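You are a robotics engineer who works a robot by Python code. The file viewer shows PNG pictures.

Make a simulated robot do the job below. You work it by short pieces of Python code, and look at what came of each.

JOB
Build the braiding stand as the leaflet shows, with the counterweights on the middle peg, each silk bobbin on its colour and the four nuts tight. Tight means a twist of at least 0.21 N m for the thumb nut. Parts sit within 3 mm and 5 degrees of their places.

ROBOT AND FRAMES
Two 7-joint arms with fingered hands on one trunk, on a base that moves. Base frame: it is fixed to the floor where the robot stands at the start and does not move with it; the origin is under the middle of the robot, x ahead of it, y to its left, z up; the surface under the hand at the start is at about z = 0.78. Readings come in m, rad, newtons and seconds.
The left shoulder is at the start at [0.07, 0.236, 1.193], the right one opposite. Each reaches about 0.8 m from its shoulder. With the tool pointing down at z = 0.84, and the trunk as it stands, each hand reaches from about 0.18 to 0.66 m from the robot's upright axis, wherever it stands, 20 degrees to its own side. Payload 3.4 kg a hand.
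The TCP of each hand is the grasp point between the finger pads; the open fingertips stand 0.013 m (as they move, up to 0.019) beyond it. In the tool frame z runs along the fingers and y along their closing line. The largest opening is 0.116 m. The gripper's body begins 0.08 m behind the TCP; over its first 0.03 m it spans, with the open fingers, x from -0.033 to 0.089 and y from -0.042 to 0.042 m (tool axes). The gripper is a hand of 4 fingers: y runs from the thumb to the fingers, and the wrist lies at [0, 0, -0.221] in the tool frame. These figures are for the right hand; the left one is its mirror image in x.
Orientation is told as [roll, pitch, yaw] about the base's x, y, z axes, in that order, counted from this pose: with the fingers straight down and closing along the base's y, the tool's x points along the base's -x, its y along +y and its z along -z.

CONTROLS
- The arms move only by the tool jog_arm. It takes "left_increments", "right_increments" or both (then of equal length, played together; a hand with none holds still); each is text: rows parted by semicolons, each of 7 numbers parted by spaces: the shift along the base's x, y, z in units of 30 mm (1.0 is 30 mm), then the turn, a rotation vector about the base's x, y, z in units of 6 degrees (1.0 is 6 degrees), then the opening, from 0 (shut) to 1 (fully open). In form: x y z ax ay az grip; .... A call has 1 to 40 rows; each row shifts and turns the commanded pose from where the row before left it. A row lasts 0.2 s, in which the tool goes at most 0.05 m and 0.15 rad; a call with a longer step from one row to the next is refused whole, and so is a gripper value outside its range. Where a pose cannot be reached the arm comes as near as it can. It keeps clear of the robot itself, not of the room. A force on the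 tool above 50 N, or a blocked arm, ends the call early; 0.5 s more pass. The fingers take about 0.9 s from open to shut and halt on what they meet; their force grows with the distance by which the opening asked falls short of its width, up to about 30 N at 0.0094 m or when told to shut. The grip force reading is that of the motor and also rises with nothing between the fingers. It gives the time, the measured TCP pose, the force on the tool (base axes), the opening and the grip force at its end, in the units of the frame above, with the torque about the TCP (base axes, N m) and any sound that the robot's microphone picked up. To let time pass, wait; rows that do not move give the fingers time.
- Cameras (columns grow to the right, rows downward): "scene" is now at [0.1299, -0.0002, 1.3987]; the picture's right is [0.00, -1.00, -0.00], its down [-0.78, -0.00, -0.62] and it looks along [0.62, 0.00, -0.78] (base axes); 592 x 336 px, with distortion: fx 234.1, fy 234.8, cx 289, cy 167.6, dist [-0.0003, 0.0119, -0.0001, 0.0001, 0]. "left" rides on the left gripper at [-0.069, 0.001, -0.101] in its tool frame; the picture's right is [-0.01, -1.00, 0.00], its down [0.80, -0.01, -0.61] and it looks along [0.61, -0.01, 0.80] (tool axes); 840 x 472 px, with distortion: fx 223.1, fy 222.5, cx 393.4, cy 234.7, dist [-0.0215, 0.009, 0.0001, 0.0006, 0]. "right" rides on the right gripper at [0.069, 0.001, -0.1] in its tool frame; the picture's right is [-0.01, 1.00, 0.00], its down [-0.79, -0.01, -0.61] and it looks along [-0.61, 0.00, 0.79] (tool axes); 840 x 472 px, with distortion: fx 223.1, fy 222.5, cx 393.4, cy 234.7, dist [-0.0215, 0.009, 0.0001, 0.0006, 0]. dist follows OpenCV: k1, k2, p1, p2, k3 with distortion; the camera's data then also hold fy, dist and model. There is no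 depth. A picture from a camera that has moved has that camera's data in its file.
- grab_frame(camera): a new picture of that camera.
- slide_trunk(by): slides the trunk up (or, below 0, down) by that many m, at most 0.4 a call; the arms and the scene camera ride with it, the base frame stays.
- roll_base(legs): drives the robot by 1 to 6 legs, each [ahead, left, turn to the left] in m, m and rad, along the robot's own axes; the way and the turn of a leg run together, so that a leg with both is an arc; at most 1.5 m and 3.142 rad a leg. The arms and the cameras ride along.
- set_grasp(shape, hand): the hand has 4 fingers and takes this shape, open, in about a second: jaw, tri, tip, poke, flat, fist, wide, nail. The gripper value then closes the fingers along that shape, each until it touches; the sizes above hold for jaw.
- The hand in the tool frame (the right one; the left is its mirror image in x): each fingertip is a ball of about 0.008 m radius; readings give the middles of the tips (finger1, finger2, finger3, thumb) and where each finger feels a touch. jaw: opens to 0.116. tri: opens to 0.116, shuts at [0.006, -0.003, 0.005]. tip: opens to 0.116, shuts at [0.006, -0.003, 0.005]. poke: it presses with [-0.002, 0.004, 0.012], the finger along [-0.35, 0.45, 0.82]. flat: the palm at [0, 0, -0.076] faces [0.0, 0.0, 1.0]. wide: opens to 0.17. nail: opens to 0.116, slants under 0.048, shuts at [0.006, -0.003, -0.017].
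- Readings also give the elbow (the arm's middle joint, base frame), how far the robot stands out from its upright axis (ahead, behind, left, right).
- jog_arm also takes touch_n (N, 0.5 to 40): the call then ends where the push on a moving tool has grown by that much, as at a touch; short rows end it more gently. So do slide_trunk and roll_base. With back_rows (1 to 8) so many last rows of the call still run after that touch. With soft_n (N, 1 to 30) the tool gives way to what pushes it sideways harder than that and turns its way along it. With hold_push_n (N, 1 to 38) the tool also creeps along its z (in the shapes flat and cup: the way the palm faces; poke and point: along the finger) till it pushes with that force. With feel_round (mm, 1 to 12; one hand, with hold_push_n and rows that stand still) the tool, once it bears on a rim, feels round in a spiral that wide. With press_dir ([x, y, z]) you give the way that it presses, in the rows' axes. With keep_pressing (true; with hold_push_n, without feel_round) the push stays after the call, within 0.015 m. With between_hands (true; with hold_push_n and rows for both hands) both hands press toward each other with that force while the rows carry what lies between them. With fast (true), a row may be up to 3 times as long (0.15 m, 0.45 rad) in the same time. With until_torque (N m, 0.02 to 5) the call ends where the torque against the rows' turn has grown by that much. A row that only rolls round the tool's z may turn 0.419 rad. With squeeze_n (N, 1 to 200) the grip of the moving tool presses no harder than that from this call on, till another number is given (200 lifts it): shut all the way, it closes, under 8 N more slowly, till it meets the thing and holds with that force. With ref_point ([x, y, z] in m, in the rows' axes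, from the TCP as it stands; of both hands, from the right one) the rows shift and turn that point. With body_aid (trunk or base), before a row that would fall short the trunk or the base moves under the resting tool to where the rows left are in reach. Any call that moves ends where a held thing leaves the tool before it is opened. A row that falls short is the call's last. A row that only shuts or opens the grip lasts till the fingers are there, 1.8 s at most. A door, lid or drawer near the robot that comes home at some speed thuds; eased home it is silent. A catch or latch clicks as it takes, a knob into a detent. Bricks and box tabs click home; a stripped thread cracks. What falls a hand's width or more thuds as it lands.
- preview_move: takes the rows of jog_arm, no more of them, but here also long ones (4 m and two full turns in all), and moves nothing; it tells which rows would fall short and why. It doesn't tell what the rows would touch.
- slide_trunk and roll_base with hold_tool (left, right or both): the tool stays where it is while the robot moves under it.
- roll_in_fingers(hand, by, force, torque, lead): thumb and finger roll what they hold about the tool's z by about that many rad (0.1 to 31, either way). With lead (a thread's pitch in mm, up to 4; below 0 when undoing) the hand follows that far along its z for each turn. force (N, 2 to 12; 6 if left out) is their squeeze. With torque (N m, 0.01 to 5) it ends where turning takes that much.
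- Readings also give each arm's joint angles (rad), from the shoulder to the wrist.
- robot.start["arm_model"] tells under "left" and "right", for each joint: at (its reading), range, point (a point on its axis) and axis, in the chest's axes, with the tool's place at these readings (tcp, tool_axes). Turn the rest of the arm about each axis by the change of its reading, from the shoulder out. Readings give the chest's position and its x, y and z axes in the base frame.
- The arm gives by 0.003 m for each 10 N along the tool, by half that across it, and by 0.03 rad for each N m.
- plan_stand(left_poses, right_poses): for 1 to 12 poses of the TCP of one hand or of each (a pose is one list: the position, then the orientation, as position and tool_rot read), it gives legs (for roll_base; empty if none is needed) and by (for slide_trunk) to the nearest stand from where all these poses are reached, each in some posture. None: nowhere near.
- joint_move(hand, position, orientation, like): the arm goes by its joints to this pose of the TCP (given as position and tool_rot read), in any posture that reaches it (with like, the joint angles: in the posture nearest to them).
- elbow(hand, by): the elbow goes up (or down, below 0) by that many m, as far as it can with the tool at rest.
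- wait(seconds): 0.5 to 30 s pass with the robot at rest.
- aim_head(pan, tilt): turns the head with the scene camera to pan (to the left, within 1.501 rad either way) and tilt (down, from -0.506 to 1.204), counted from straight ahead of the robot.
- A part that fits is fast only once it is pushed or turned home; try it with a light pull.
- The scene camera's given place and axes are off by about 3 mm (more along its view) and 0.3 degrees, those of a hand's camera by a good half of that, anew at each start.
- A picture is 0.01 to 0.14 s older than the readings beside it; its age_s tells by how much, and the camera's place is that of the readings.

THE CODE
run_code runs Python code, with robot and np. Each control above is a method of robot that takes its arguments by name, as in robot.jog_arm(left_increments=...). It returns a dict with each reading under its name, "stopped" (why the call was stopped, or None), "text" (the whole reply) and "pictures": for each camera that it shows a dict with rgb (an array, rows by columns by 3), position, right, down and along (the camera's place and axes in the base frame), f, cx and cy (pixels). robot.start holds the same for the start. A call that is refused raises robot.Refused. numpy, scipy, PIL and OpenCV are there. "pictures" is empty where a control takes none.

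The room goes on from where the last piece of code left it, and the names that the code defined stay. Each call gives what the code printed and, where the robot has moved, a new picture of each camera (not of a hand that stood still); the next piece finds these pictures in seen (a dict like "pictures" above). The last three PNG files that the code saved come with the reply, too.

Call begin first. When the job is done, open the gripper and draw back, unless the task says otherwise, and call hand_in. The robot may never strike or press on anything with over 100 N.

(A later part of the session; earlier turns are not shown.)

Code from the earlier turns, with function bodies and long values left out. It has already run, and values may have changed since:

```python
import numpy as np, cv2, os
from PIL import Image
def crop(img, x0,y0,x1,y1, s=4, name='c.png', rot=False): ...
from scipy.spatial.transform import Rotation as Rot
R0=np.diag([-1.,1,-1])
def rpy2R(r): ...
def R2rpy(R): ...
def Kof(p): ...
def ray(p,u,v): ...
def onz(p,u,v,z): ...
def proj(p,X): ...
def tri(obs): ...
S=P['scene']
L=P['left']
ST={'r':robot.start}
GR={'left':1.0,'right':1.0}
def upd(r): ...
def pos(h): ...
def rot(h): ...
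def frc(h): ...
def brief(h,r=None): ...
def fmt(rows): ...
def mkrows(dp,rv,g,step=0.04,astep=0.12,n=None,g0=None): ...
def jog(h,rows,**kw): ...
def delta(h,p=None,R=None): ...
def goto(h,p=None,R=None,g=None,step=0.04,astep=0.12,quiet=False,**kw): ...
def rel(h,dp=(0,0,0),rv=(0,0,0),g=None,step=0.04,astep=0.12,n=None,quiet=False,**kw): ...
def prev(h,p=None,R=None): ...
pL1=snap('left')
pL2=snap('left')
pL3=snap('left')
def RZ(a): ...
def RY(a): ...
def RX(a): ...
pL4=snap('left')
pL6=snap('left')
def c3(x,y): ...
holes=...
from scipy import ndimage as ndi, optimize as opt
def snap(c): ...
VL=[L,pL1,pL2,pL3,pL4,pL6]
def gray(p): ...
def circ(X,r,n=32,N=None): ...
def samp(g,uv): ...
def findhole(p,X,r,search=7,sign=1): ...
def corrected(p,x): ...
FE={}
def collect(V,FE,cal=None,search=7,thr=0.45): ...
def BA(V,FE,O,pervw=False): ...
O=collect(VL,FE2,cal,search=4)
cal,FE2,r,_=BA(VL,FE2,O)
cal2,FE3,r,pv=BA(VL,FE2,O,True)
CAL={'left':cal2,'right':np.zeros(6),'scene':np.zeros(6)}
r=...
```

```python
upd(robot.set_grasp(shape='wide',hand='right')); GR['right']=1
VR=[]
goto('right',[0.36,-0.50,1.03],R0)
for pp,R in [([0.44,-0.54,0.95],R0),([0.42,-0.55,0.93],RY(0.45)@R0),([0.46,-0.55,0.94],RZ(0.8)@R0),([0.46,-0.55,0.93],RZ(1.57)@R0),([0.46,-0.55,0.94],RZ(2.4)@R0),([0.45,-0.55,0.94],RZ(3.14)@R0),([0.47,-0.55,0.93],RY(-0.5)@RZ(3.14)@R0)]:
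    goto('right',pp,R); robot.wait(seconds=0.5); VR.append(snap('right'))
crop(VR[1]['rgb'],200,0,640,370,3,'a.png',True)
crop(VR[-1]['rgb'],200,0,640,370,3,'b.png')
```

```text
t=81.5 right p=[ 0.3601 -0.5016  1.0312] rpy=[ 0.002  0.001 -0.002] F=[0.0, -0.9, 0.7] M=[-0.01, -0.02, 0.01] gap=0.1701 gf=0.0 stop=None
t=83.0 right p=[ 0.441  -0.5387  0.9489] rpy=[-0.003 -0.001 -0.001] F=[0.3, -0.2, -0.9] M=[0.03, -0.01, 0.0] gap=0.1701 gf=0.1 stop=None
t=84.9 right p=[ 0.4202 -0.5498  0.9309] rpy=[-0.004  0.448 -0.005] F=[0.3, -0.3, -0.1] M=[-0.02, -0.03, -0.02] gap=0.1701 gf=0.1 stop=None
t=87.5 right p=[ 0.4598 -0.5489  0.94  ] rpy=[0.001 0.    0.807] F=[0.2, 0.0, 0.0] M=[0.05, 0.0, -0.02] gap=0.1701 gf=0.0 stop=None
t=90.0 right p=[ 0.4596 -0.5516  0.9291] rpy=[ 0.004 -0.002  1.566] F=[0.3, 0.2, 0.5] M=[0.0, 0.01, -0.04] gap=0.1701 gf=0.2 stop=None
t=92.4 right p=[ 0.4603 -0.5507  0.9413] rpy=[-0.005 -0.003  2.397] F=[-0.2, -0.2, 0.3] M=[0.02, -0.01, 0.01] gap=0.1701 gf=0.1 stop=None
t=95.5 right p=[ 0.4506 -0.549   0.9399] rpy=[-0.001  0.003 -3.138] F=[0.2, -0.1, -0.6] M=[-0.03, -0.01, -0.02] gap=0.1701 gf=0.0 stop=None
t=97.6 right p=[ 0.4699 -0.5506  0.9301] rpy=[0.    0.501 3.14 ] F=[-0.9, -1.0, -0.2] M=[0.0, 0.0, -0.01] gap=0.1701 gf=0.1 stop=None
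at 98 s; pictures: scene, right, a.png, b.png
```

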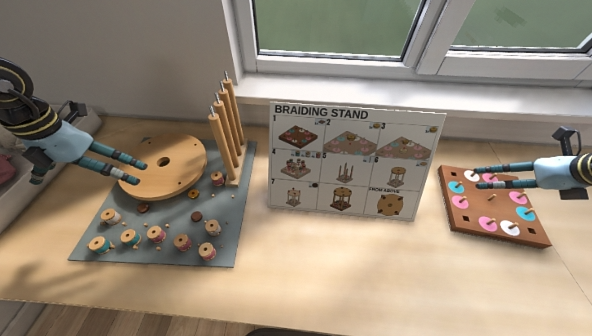

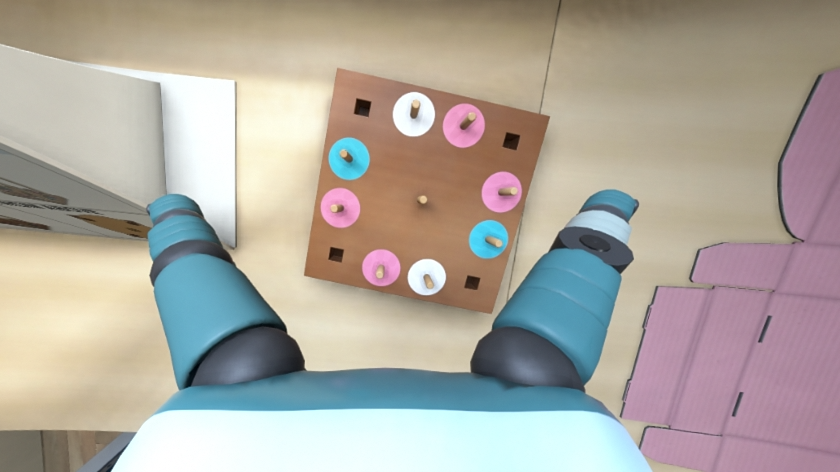

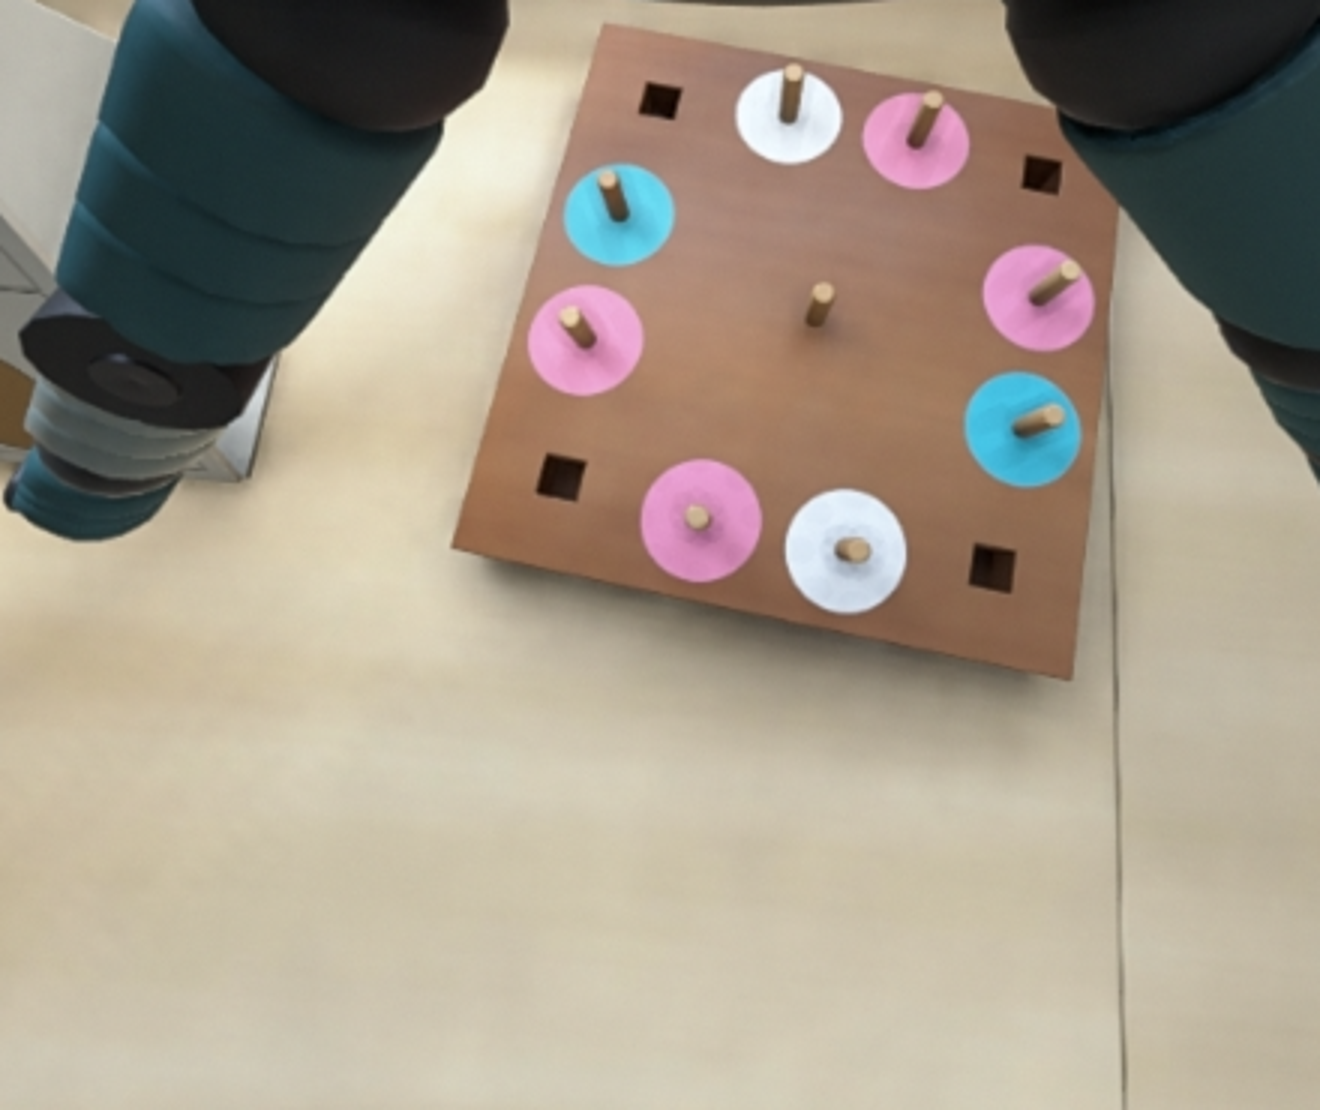

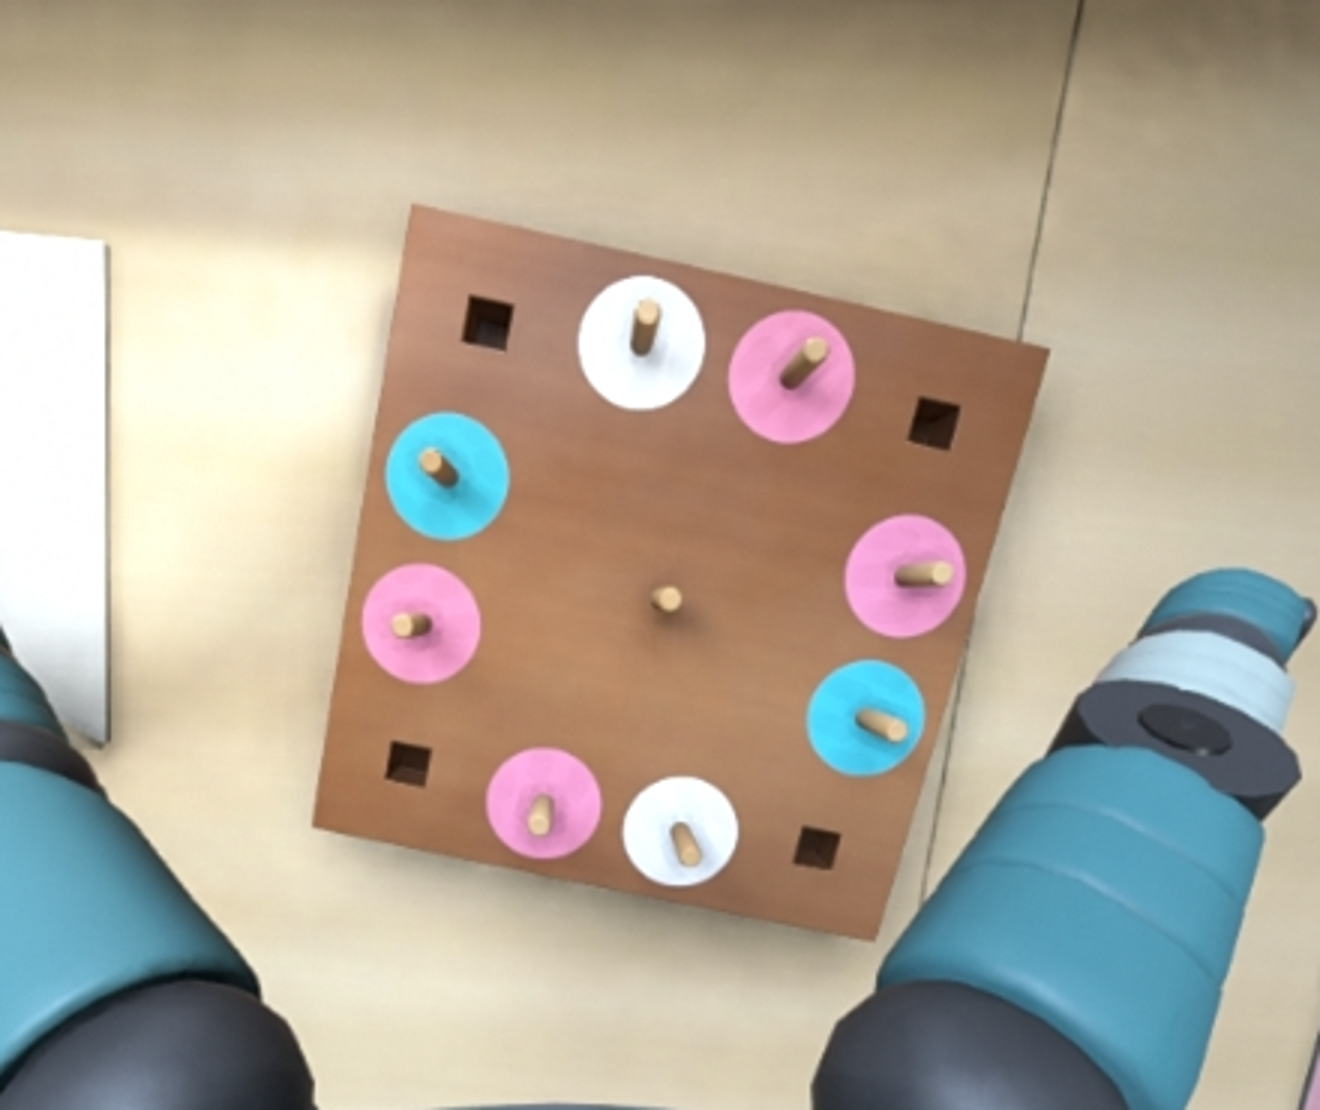

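```python
for p in VR: p['g']=-np.log(ndi.gaussian_filter(p['rgb'][...,2].astype(float),0.5)+12)
pb=VR[-1]
X,_=tri([(pb,*c3(642,343)),(VR[1],639-(789+.5)/3+.5,369-(116+.5)/3+.5)]);print(X,_)
spots=dict(Wf=(642,343),Pf=(792,376),Pr=(905,575),Tr=(866,717),Wn=(680,831),Pn=(544,802),Pl=(421,623),Tl=(447,475))
FB={k:(onz(pb,*c3(*v),0.81),0.022) for k,v in spots.items()}
print(np.linalg.norm(onz(pb,*c3(579,343),0.81)-onz(pb,*c3(706,343),0.81)))
O=collect(VR,FB,search=10); print(len(O))
cal,FB2,r,_=BA(VR,FB,O); print(cal,np.median(np.linalg.norm(r,axis=1)))
O=collect(VR,FB2,cal,search=4,thr=0.6); print(len(O))
cal2r,FB3,r,pv=BA(VR,FB2,O,True); print(cal2r,np.median(np.linalg.norm(r,axis=1)));print(pv.reshape(-1,6))
for k in FB3: print(k,FB2[k][0],FB3[k][0],np.mean([o[4] for o in O if o[1]==k]))
```

```text
[ 0.5657 -0.5721  0.8168] [0.0019, 0.0019]
0.042761613593208916
51
[ 0.0014 -0.0001  0.0073 -0.0002  0.0019 -0.004 ] 0.3112422431625739
45
[ 0.0018 -0.0004  0.0042  0.0006 -0.0003 -0.0017] 0.061570404848647516
[[ 0.      0.0001  0.0001 -0.0004  0.0003 -0.    ]
 [-0.     -0.0003  0.0001  0.0014 -0.0002 -0.0002]
 [ 0.0002  0.0003 -0.0001 -0.0008  0.0005  0.0003]
 [-0.0003 -0.      0.0001  0.0001 -0.0009 -0.0003]
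 [-0.0001  0.     -0.0002  0.0001 -0.0003  0.0003]
 [-0.     -0.0002  0.0005  0.0004 -0.0007  0.0003]
 [ 0.0003  0.0002 -0.0002 -0.0005  0.0013 -0.0008]]
Wf [ 0.5617 -0.5707  0.8175] [ 0.5654 -0.5718  0.8128] 0.9201025758951568
Pf [ 0.5515 -0.6187  0.8175] [ 0.5545 -0.6213  0.8131] 0.9166393938010085
Pr [ 0.4887 -0.6592  0.8176] [ 0.4896 -0.6627  0.8131] 0.9204864596776112
Tr [ 0.4408 -0.6487  0.8176] [ 0.4402 -0.6519  0.8131] 0.9230214935754671
Wn [ 0.4003 -0.5861  0.8172] [ 0.3986 -0.5871  0.8129] 0.9220458340759603
Pn [ 0.4106 -0.5381  0.8173] [ 0.4094 -0.5378  0.813 ] 0.9205725031430246
Pl [ 0.4733 -0.4975  0.8173] [ 0.4742 -0.4959  0.8127] 0.9199289386120993
Tl [ 0.5212 -0.5079  0.8176] [ 0.5236 -0.5068  0.8128] 0.9237251402816857
at 98 s; pictures: none, as the robot has not moved
```

```python
CAL['right']=cal2r
goto('right',[0.36,-0.45,1.02],RZ(3.14)@R0)
ims=[]
for pan,tilt in [(-1.45,1.1),(1.45,1.1),(-0.8,0.8),(0,1.2)]:
    upd(robot.aim_head(pan=pan,tilt=tilt)); ims.append(snap('scene'))
Image.fromarray(np.vstack([np.hstack([ims[0]['rgb'],ims[1]['rgb']]),np.hstack([ims[2]['rgb'],ims[3]['rgb']])])).resize((1776,1008)).save('a.png')
for uv in [(0,299),(100,307),(200,317),(300,328)]: print(onz(S,*uv,0.78))
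goto('right',[0.18,-0.50,0.98],RZ(1.57)@R0)
goto('left',[0.18,0.50,0.98],RZ(1.57)@R0)
pa=snap('right');pb_=snap('left')
```

```text
t=99.8 right p=[ 0.3614 -0.4485  1.0187] rpy=[0.003 0.004 3.139] F=[0.2, -0.4, 0.4] M=[0.02, -0.05, -0.03] gap=0.1701 gf=0.0 stop=None
[0.2372 0.6601 0.78  ]
[0.2156 0.4306 0.78  ]
[0.1948 0.1993 0.78  ]
[ 0.1748 -0.0239  0.78  ]
t=112.9 right p=[ 0.1771 -0.5016  0.9801] rpy=[-0.005 -0.002  1.573] F=[0.0, 0.1, -0.1] M=[0.02, 0.01, 0.01] gap=0.1701 gf=0.1 stop=None
t=117.1 left p=[0.1796 0.5025 0.9806] rpy=[-0.005 -0.001  1.571] F=[0.6, -0.3, -0.1] M=[-0.02, 0.01, -0.03] gap=0.1698 gf=0.2 stop=None
at 117 s; pictures: scene, right, left, a.png
```

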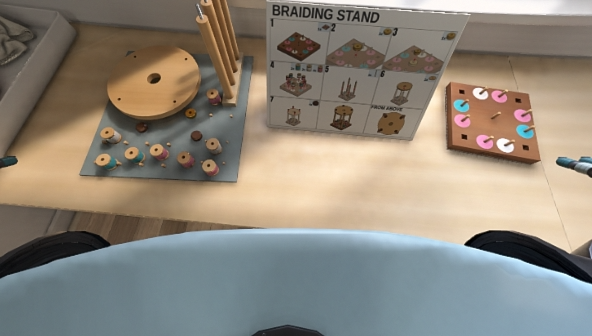

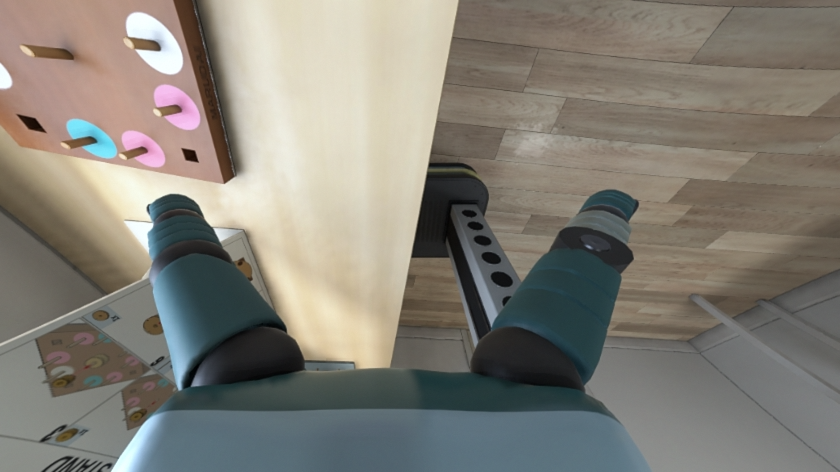

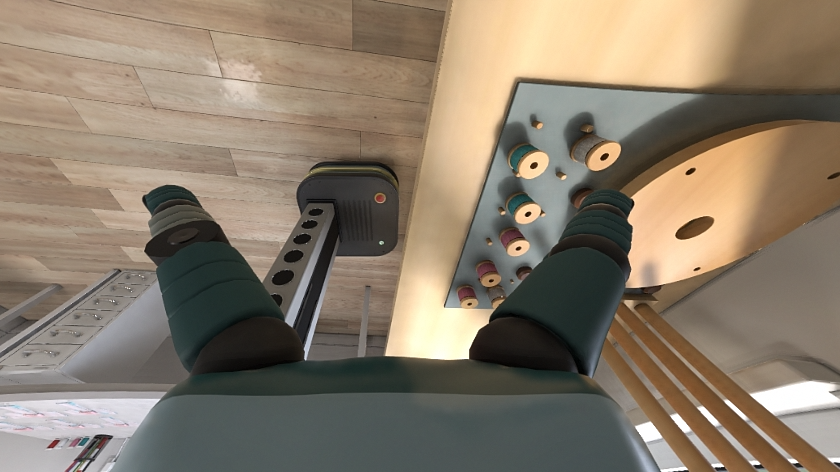

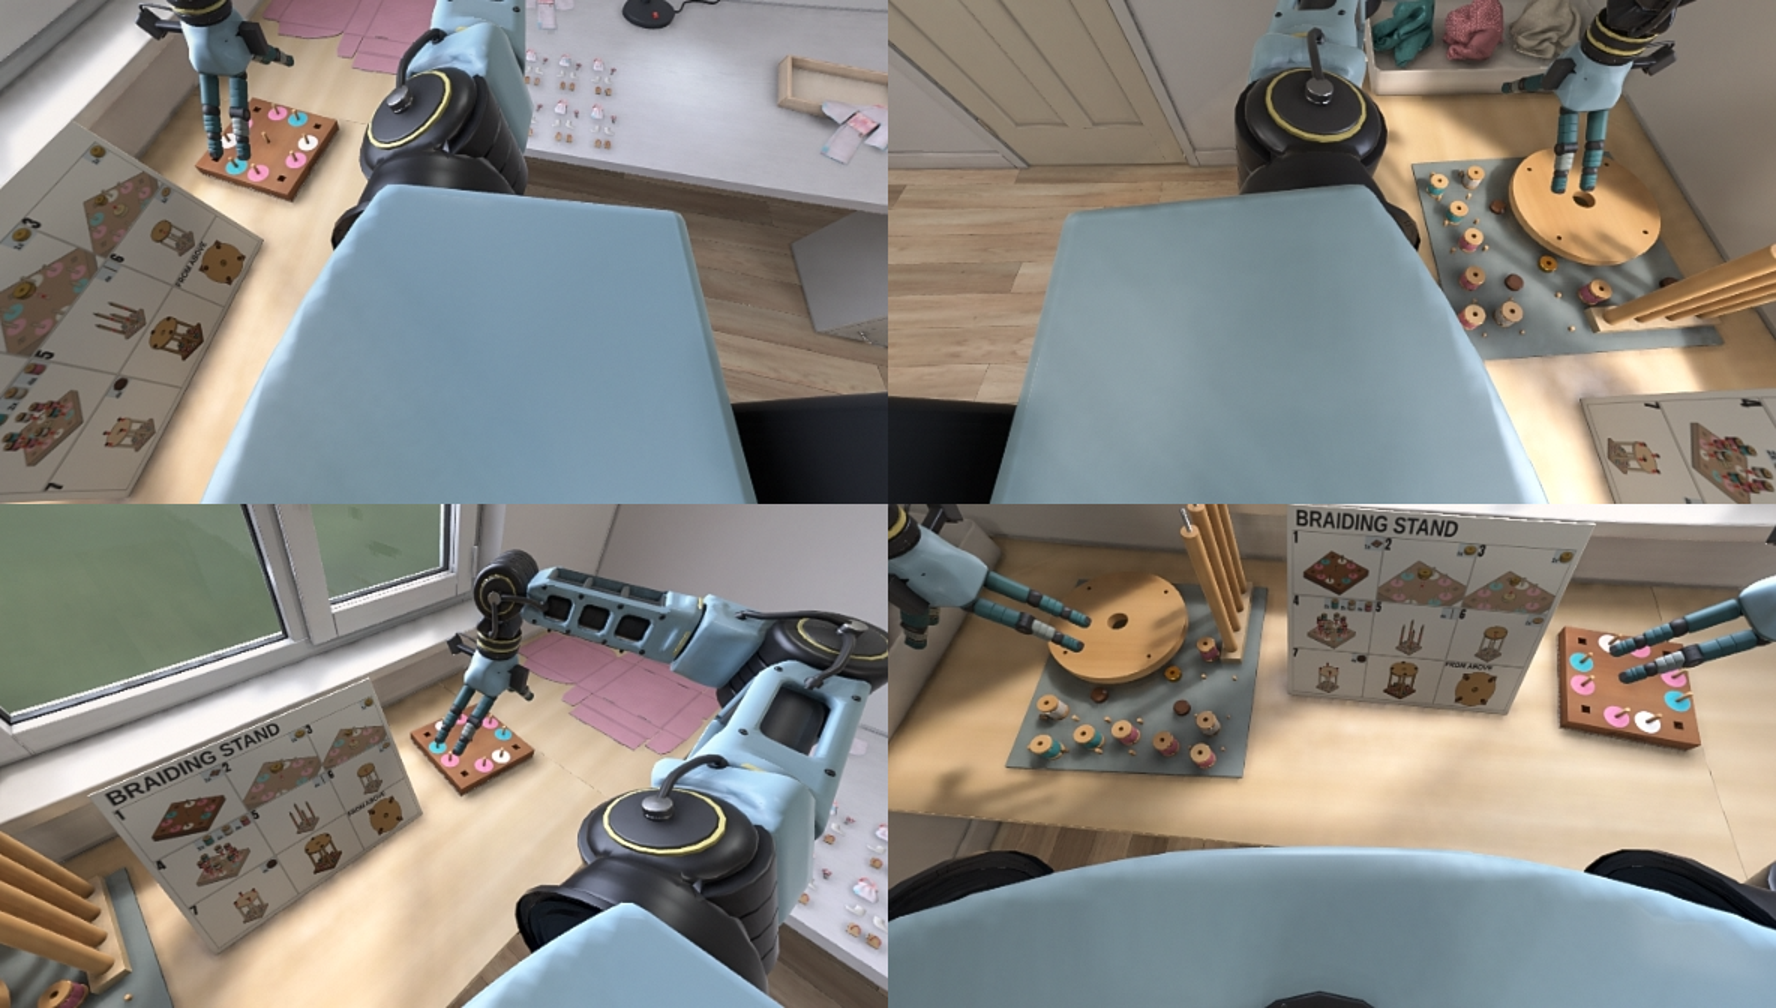

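```python
print('white table edge',onz(ims[0],528/1.5,160/1.5,0.76),onz(ims[0],885/1.5,208/1.5,0.76),'lamp',onz(ims[0],645/1.5,12/1.5,0.78),'cab',onz(ims[0],815/1.5,335/1.5,0.0))
print('door foot',onz(ims[1],(1030-888)/1.5,165/1.5,0),onz(ims[1],(1185-888)/1.5,165/1.5,0))
print('basket',onz(ims[1],(1380-888)/1.5,92/1.5,0.78),onz(ims[1],(1560-888)/1.5,95/1.5,0.78))
def ony(p,u,v,y):
    o,d=ray(p,u,v); return o+d*(y-o[1])/d[1]
for uv in [(335,203),(340,240),(315,320),(306,355)]: print('col',ony(pb_,*uv,0.04))
for uv in [(398,185),(297,185)]: print('base',ony(pb_,*uv,0.2))
print('table leg',onz(pb_,367,287,0),onz(pa,693,297,0))
goto('left',[0.16,0.50,0.92],RX(-0.7)@RZ(1.57)@R0)
pc=snap('left')
upd(robot.aim_head(pan=0,tilt=0.9))
```

```text
white table edge [-0.0885 -0.6384  0.76  ] [-0.8144 -0.5928  0.76  ] lamp [-0.4206 -1.2215  0.78  ] cab [-1.373  -0.5854  0.    ]
door foot [-1.2531  1.4191  0.    ] [-0.4842  1.3287  0.    ]
basket [0.2936 0.7914 0.78  ] [0.7306 0.7244 0.78  ]
col [-0.0923  0.04    0.1369]
col [-0.0156  0.04    0.4218]
col [-0.0197  0.04    0.7565]
col [-0.0165  0.04    0.8454]
base [0.2041 0.2    0.2781]
base [-0.1863  0.2     0.2819]
table leg [ 0.0005 -0.7472  0.    ] [-2.1112  0.8673  0.    ]
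t=118.9 left p=[0.1602 0.4988 0.9204] rpy=[0.002 0.702 1.571] F=[0.7, 0.2, 0.5] M=[-0.01, 0.01, -0.04] gap=0.1698 gf=0.0 stop=None
at 120 s; pictures: scene, left
```

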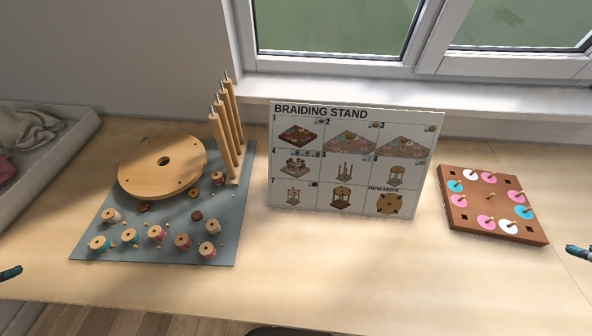

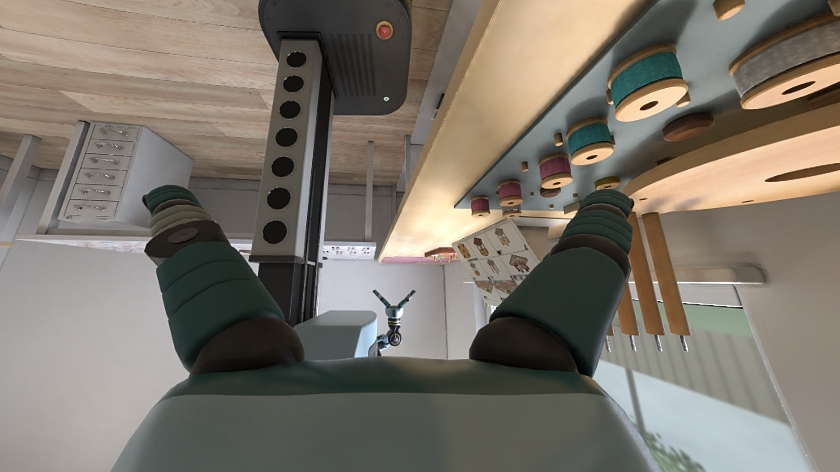

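```python
goto('left',[0.12,0.55,0.98],RZ(1.57)@R0)
goto('left',[0.02,0.55,0.90],RZ(3.3)@R0)
goto('left',[0.02,0.55,0.84],RZ(0.3)@RY(-0.4)@RZ(np.pi)@R0)
pu=snap('left'); Image.fromarray(pu['rgb']).rotate(180).save('a.png')
goto('left',[0.10,0.52,1.0],RZ(np.pi)@R0)
goto('left',[0.30,0.30,1.02],RZ(1.57)@R0)
goto('right',[0.30,-0.30,1.02],RZ(0)@R0)
upd(robot.set_grasp(shape='jaw',hand='right')); GR['right']=1
goto('right',[0.32,-0.12,0.93],RZ(0)@R0,g=0.5)
goto('left',[0.32,0.06,0.99],RX(-0.9)@RZ(1.57)@R0)
ph=snap('left'); prr=(pos('right'),rot('right'))
crop(ph['rgb'],200,0,640,370,3,'b.png',True)
```

```text
t=122.1 left p=[0.1236 0.5482 0.9743] rpy=[-0.002  0.048  1.573] F=[0.5, -0.2, 0.1] M=[0.02, 0.0, 0.01] gap=0.1698 gf=0.0 stop=None
t=122.7 left p=[0.1221 0.5472 0.9742] rpy=[0.001 0.047 1.593] F=[0.0, -0.8, 0.1] M=[-0.02, -0.01, -0.02] gap=0.1698 gf=0.0 stop=None
t=123.5 left p=[0.1235 0.5485 0.9738] rpy=[0.001 0.048 1.61 ] F=[0.1, 0.1, 0.6] M=[0.01, 0.01, 0.0] gap=0.1698 gf=0.1 stop=None
t=124.1 left p=[0.1231 0.546  0.975 ] rpy=[0.012 0.047 1.671] F=[0.1, 0.8, 1.5] M=[0.0, -0.03, 0.03] gap=0.1698 gf=0.1 stop=None
t=125.7 left p=[0.2291 0.4009 1.0007] rpy=[0.006 0.023 1.608] F=[0.1, -0.6, -0.1] M=[0.01, 0.01, 0.0] gap=0.1698 gf=0.0 stop=None
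t=128.1 right p=[ 0.26   -0.3721  1.0034] rpy=[0.008 0.    0.564] F=[-0.8, -0.2, 0.7] M=[0.01, 0.03, 0.02] gap=0.1701 gf=0.0 stop=None
t=129.8 right p=[ 0.2615 -0.3689  1.0028] rpy=[0.01  0.001 0.547] F=[-0.3, 1.5, -0.7] M=[-0.02, 0.02, -0.03] gap=0.0721 gf=0.1 stop=None
t=130.7 left p=[0.2403 0.3755 1.0003] rpy=[0.006 0.098 1.61 ] F=[0.3, -0.3, 0.1] M=[-0.04, 0.03, 0.01] gap=0.1698 gf=0.0 stop=None
at 131 s; pictures: scene, right, left, a.png, b.png
```

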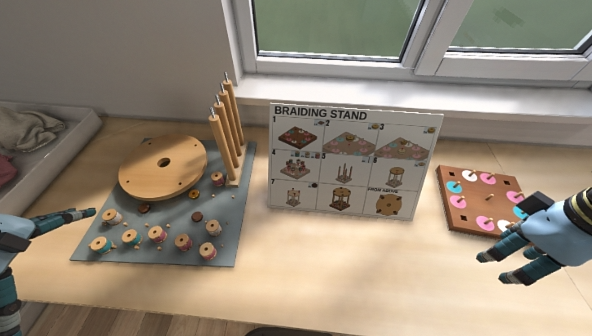

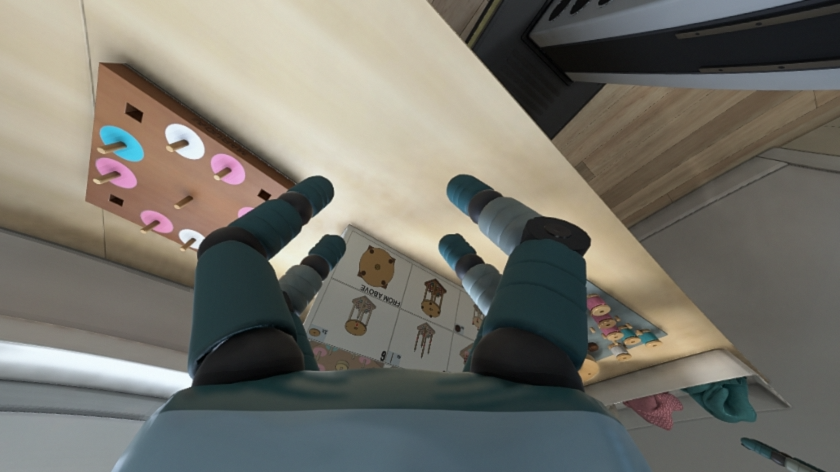

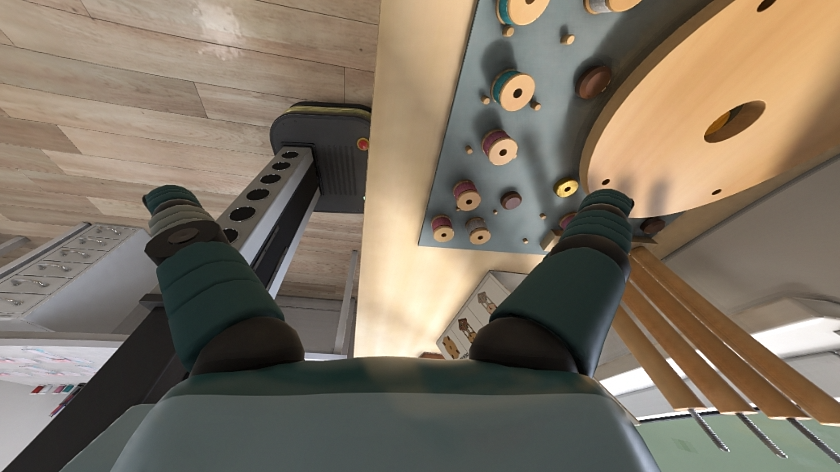

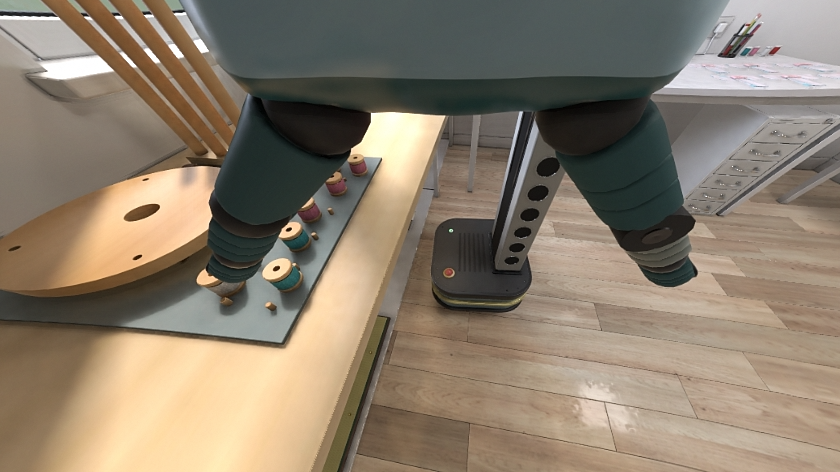

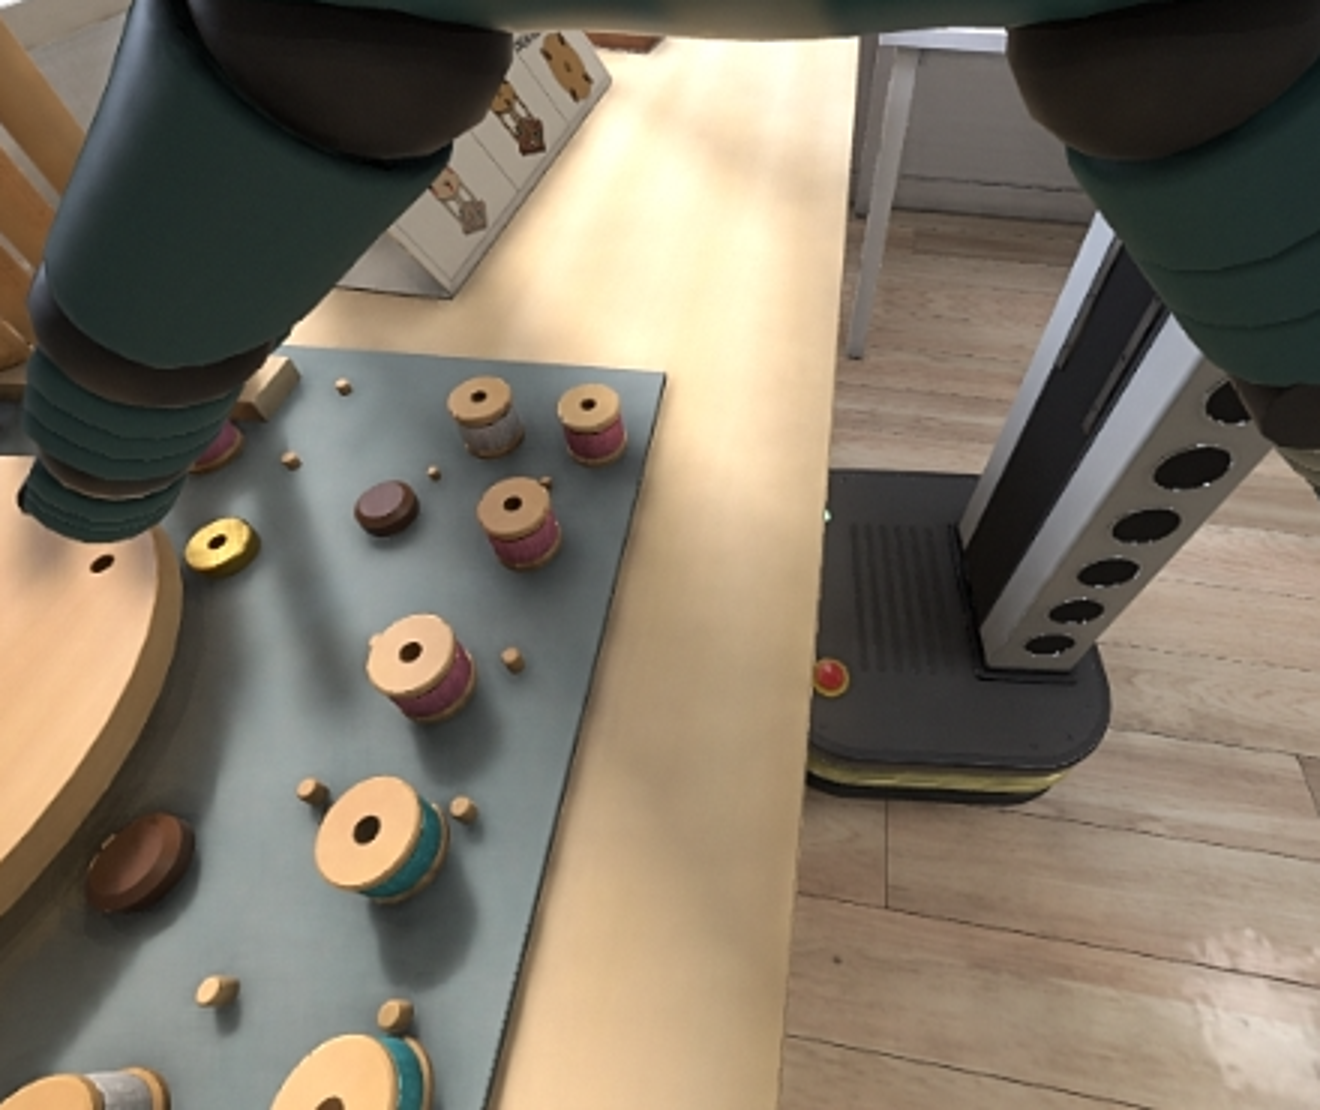

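```python
print(ST['r']['text'][:2500])
print(r.keys())
rr=rel('left',[0,0,0.02])
print(rr['text'])
```

```text
time: 130.7
left_position: [0.2403, 0.3755, 1.0003]
left_tool_rot: [0.006, 0.098, 1.61]
left_contact_force: [0.3, -0.3, 0.1]
left_moment: [-0.04, 0.03, 0.01]
left_finger_gap: 0.1698
left_grip_force: 0.0
left_shape: wide
left_fingertips: [[-0.0191, 0.0954, -0.0141], [0.0187, 0.0947, -0.0132], [0.0197, -0.0934, -0.013], [-0.0192, -0.0945, -0.014]]
left_joint angles: [1.578, 2.129, -1.47, 2.508, -1.395, 1.604, 0.424]
left_elbow: [-0.0519, 0.4852, 1.199]
left hand out of reach, approached as far as the arm can: row 1 (row 1: joint 4 at its end (1 is at the shoulder); short by 0.011 m and 0.017 rad)
right_position: [0.2615, -0.369, 1.0028]
right_tool_rot: [0.01, 0.001, 0.548]
right_contact_force: [0.3, 0.5, -0.3]
right_moment: [-0.05, -0.03, -0.03]
right_finger_gap: 0.0566
right_grip_force: 0.1
right_shape: jaw
right_fingertips: [[0.0188, 0.0359, 0.0047], [-0.0188, 0.036, 0.0046], [-0.0189, -0.0364, 0.0052], [0.0196, -0.0377, 0.0051]]
right_joint angles: [0.827, 2.154, -0.869, 2.51, -1.292, 1.293, 1.48]
right_elbow: [-0.0148, -0.4752, 1.2998]
left joints allow a turn about the tool's z of: [3.316, -2.618]
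trunk travel left (down, up): [-0.705, 0.235]
robot x, y, heading: [-0.0016, 0.0016, -0.004]
stands out: [0.346, 0.263, 0.545, 0.549]
chest position: [0.0001, 0.0008, 1.1964]
chest axes: [[1.0, 0.0, -0.0003], [0.0, 1.0, -0.0001], [0.0003, 0.0001, 1.0]]
head pan, tilt: [0.0, 0.901]
Traceback (most recent call last):
  File "code20", line 3, in <module>
    print(r.keys())
          ^^^^^^
AttributeError: 'numpy.ndarray' object has no attribute 'keys'
at 131 s; pictures: none, as the robot has not moved
```

```python
class Short(Exception): pass
def jog(h,rows,strict=True,**kw):
    r=None
    for i in range(0,len(rows),40):
        r=upd(robot.jog_arm(**{h+'_increments':fmt(rows[i:i+40])},**kw))
        GR[h]=rows[min(i+39,len(rows)-1)][6]
        bad=[l for l in r['text'].split('\n') if 'out of reach' in l or 'short by' in l]
        if bad:
            print(bad); 
            if strict: brief(h); raise Short(bad[0])
        if r['stopped']:
            if strict and not any(k in kw for k in('touch_n','until_torque','feel_round')): brief(h); raise Short(str(r['stopped']))
            break
    return r
def base(): return np.array(ST['r']['robot x, y, heading'],float)
goto('left',[0.30,0.42,1.0],RZ(1.57)@R0)
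goto('right',[0.33,-0.36,1.0],RZ(0.55)@R0)
r=upd(robot.roll_base(legs=[[-0.35,0,0]])); print(r['text'])
upd(robot.aim_head(pan=0.5,tilt=1.0))
ps1=snap('scene'); 
crop(ps1['rgb'],0,0,592,336,2,'a.png')
```

```text
t=131.8 left p=[0.2959 0.4219 0.999 ] rpy=[ 0.004 -0.001  1.567] F=[-0.7, 0.1, 0.0] M=[-0.01, -0.01, 0.0] gap=0.1698 gf=0.0 stop=None
t=132.9 right p=[ 0.3282 -0.361   1.0024] rpy=[-0.001  0.     0.55 ] F=[-0.2, 0.1, 0.1] M=[0.01, 0.01, -0.07] gap=0.0574 gf=0.0 stop=None
time: 135.6
left_position: [-0.0572, 0.4213, 0.9997]
left_tool_rot: [0.003, -0.001, 1.564]
left_contact_force: [-0.2, -0.2, 0.1]
left_moment: [0.02, 0.01, 0.02]
left_finger_gap: 0.1698
left_grip_force: 0.0
left_shape: wide
left_fingertips: [[-0.0191, 0.0954, -0.0141], [0.0187, 0.0947, -0.0132], [0.0197, -0.0934, -0.013], [-0.0192, -0.0945, -0.014]]
left_joint angles: [1.518, 1.922, -1.442, 2.285, -1.504, 1.621, 0.361]
left_elbow: [-0.35, 0.5028, 1.2011]
right_position: [-0.0264, -0.3609, 1.0026]
right_tool_rot: [-0.001, -0.002, 0.545]
right_contact_force: [0.8, 0.0, -0.1]
right_moment: [0.03, 0.01, 0.05]
right_finger_gap: 0.0574
right_grip_force: 0.1
right_shape: jaw
right_fingertips: [[0.0188, 0.0365, 0.005], [-0.0184, 0.0375, 0.0037], [-0.019, -0.0372, 0.0051], [0.0196, -0.0377, 0.0051]]
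right_joint angles: [0.672, 1.794, -0.642, 2.306, -1.414, 1.484, 1.613]
right_elbow: [-0.2953, -0.507, 1.2446]
trunk travel left (down, up): [-0.703, 0.237]
robot x, y, heading: [-0.3578, 0.0001, -0.001]
stands out: [0.403, 0.263, 0.564, 0.577]
chest position: [-0.3545, 0.0007, 1.1977]
chest axes: [[1.0, -0.0036, -0.0004], [0.0036, 1.0, -0.0001], [0.0004, 0.0001, 1.0]]
head pan, tilt: [0.0, 0.901]
at 137 s; pictures: scene, right, left, a.png
```

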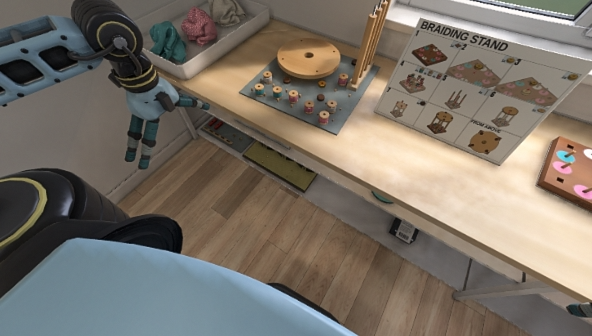

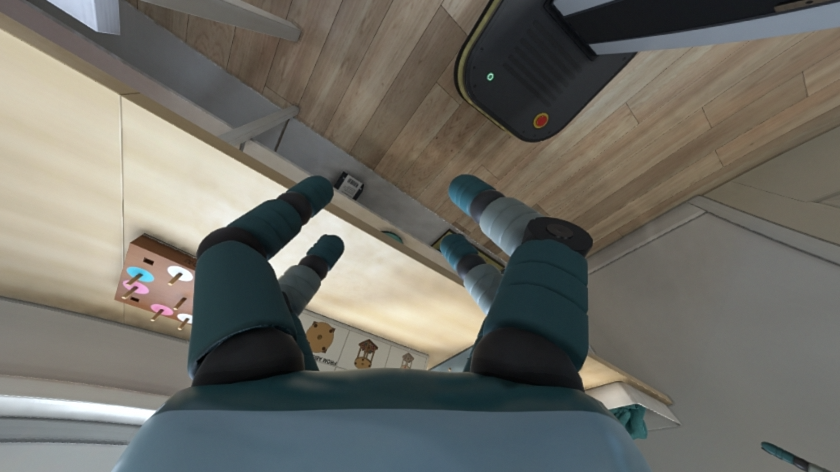

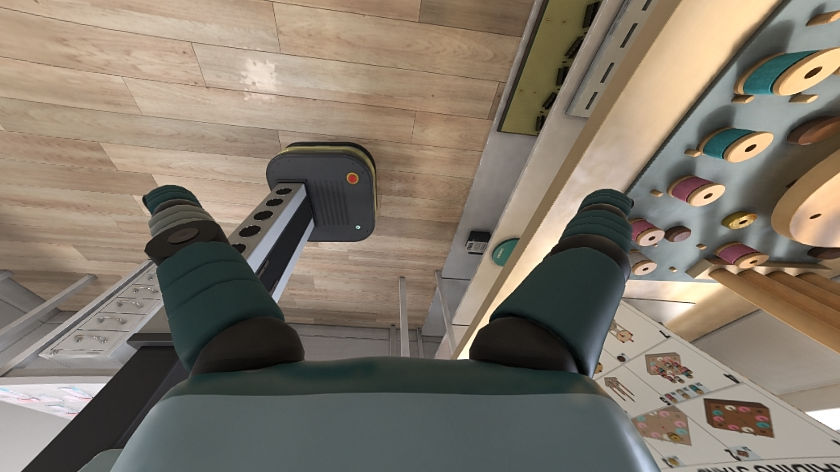

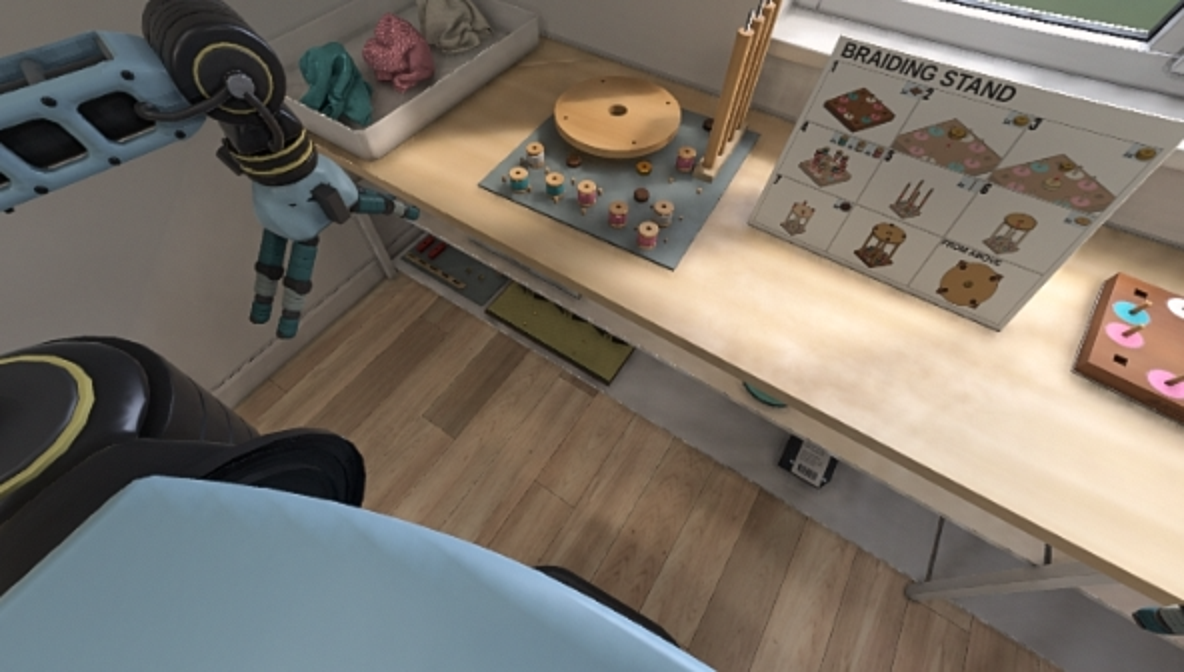

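```python
pl=snap('left');pr=snap('right')
print('green corner',tri([(ps1,305,192),(pl,498,131)]))
print('leg foot',tri([(ps1,456,296),(pl,438,272),(pr,294,110)]))
print('white leg foot',tri([(pl,402,277),(pr,297,34)]))
print('box',tri([(ps1,407.5,234),(pl,472,246),(pr,347,186)]))
print('left leg',onz(ps1,195,138,0))
print('estop',tri([(pl,352,178),(pr,541,121)]), 'led',tri([(pl,358,227),(pr,490,77)]))
for z in (0,0.1,0.2):
    print(z,[onz(ps1,*uv,z)[:2] for uv in [(230,156),(300,195),(380,243),(450,289)]])
    print(z,[onz(pl,*uv,z)[:2] for uv in [(540,0),(500,100),(470,190),(443,265)]])
for z in (0.1,0.2,0.28):
    print('base',z,[onz(pl,*uv,z)[:2]-base()[:2] for uv in [(376,190),(320,146),(330,241),(267,175),(366,155)]])
```

```text
green corner (array([0.3985, 0.265 , 0.0569]), [0.0013, 0.0013])
leg foot (array([ 0.2672, -0.6919, -0.0107]), [0.0034, 0.0038, 0.0059])
white leg foot (array([ 0.0124, -0.7591, -0.0217]), [0.0051, 0.0051])
box (array([ 0.4121, -0.3518,  0.1111]), [0.003, 0.0124, 0.0128])
left leg [0.4393 1.2249 0.    ]
estop (array([-0.2211,  0.1259,  0.2441]), [0.0035, 0.0035]) led (array([-0.2207, -0.1196,  0.2407]), [0.003, 0.003])
0 [array([0.429 , 0.8868]), array([0.3918, 0.294 ]), array([ 0.338 , -0.2593]), array([ 0.2805, -0.6516])]
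0 [array([0.4464, 0.674 ]), array([0.3956, 0.3765]), array([ 0.3544, -0.044 ]), array([ 0.2862, -0.6109])]
0.1 [array([0.3809, 0.8257]), array([0.3464, 0.2754]), array([ 0.2964, -0.2383]), array([ 0.2431, -0.6025])]
0.1 [array([0.4007, 0.6571]), array([0.3545, 0.3866]), array([0.317 , 0.0045]), array([ 0.255 , -0.5109])]
0.2 [array([0.3328, 0.7645]), array([0.301 , 0.2567]), array([ 0.2549, -0.2173]), array([ 0.2056, -0.5533])]
0.2 [array([0.3549, 0.6402]), array([0.3134, 0.3968]), array([0.2796, 0.0529]), array([ 0.2239, -0.4109])]
base 0.1 [array([0.2155, 0.0027]), array([-0.0184,  0.2116]), array([-0.0646, -0.3192]), array([-0.295,  0.08 ]), array([0.1787, 0.1726])]
base 0.2 [array([0.2241, 0.0513]), array([0.0136, 0.2393]), array([-0.0279, -0.2384]), array([-0.2353,  0.1209]), array([0.191 , 0.2041])]
base 0.28 [array([0.231 , 0.0901]), array([0.0393, 0.2614]), array([ 0.0014, -0.1737]), array([-0.1875,  0.1536]), array([0.2008, 0.2294])]
at 137 s; pictures: none, as the robot has not moved
```

```python
goto('left',[0.02,0.30,1.0],RZ(1.57)@R0)
goto('right',[0.03,-0.12,0.93],RZ(0)@R0,g=0.5)
goto('left',[0.03,0.05,1.0],RX(-0.92)@RZ(1.57)@R0)
ph=snap('left'); prr=(pos('right'),rot('right'))
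def overlay_tool(p,h,name,s=3):
    q=corrected(p,CAL[p['cam']]); im=cv2.resize(p['rgb'],None,fx=s,fy=s,interpolation=cv2.INTER_CUBIC)
    return q,im
def ortho(p,O,ex,ey,xr,yr,res=0.0004):
    q=corrected(p,CAL[p['cam']])
    xs=np.arange(xr[0],xr[1],res);ys=np.arange(yr[0],yr[1],res)
    G=np.array(O)+xs[None,:,None]*np.array(ex)+ys[:,None,None]*np.array(ey)
    X=G.reshape(-1,3)-q['position']; c=np.stack([X@q['right'],X@q['down'],X@q['along']],1)
    x=c[:,0]/c[:,2];y=c[:,1]/c[:,2];r2=x*x+y*y;k1,k2,p1,p2,k3=q['dist']
    f=1+k1*r2+k2*r2*r2
    u=q['f']*(x*f+2*p1*x*y+p2*(r2+2*x*x))+q['cx'];v=q['fy']*(y*f+p1*(r2+2*y*y)+2*p2*x*y)+q['cy']
    u[c[:,2]<=0]=-1
    return cv2.remap(p['rgb'],u.reshape(G.shape[:2]).astype(np.float32),v.reshape(G.shape[:2]).astype(np.float32),cv2.INTER_CUBIC),xs,ys
def grid(im,xs,ys,d=0.02,col=(255,0,0)):
    im=im.copy();ov=im.copy()
    for t in np.arange(np.ceil(xs[0]/d)*d,xs[-1],d):
        i=int(round((t-xs[0])/(xs[1]-xs[0])));cv2.line(ov,(i,0),(i,im.shape[0]),col,1)
    for t in np.arange(np.ceil(ys[0]/d)*d,ys[-1],d):
        i=int(round((t-ys[0])/(ys[1]-ys[0])));cv2.line(ov,(0,i),(im.shape[1],i),col,1)
    im=cv2.addWeighted(im,0.65,ov,0.35,0)
    for t in np.arange(np.ceil(xs[0]/d)*d,xs[-1],d):
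        i=int(round((t-xs[0])/(xs[1]-xs[0])));cv2.putText(im,f'{t*1000:.0f}',(i+2,12),0,0.38,col,1)
    for t in np.arange(np.ceil(ys[0]/d)*d,ys[-1],d):
        i=int(round((t-ys[0])/(ys[1]-ys[0])));cv2.putText(im,f'{t*1000:.0f}',(2,i-2),0,0.38,col,1)
    return im
a,xs,ys=ortho(ph,prr[0],prr[1][:,0],prr[1][:,2],(-0.12,0.12),(-0.28,0.04)); A=grid(a,xs,ys)
goto('right',None,RZ(1.57)@R0)
ph2=snap('left'); prr=(pos('right'),rot('right'))
a,xs,ys=ortho(ph2,prr[0]-0.019*prr[1][:,0],prr[1][:,1],prr[1][:,2],(-0.12,0.12),(-0.28,0.04)); B=grid(a,xs,ys)
Image.fromarray(np.hstack([A,B])).save('a.png')
```

```text
t=138.4 left p=[0.0195 0.2994 0.9997] rpy=[-0.001 -0.005  1.574] F=[0.0, -0.2, -0.1] M=[0.01, -0.01, -0.01] gap=0.1698 gf=0.0 stop=None
t=140.9 right p=[ 0.0293 -0.1225  0.9299] rpy=[-0.002 -0.003  0.008] F=[0.0, -0.2, 0.5] M=[0.03, 0.0, -0.02] gap=0.0578 gf=0.0 stop=None
t=143.8 left p=[0.0294 0.048  0.9994] rpy=[-0.006  0.926  1.565] F=[-0.7, 1.1, -0.9] M=[-0.04, 0.02, 0.02] gap=0.1698 gf=0.1 stop=None
t=147.1 right p=[ 0.0307 -0.1194  0.9308] rpy=[0.004 0.006 1.562] F=[-0.1, -0.2, 0.7] M=[0.0, 0.02, -0.05] gap=0.0578 gf=0.1 stop=None
at 147 s; pictures: scene, right, left, a.png
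```

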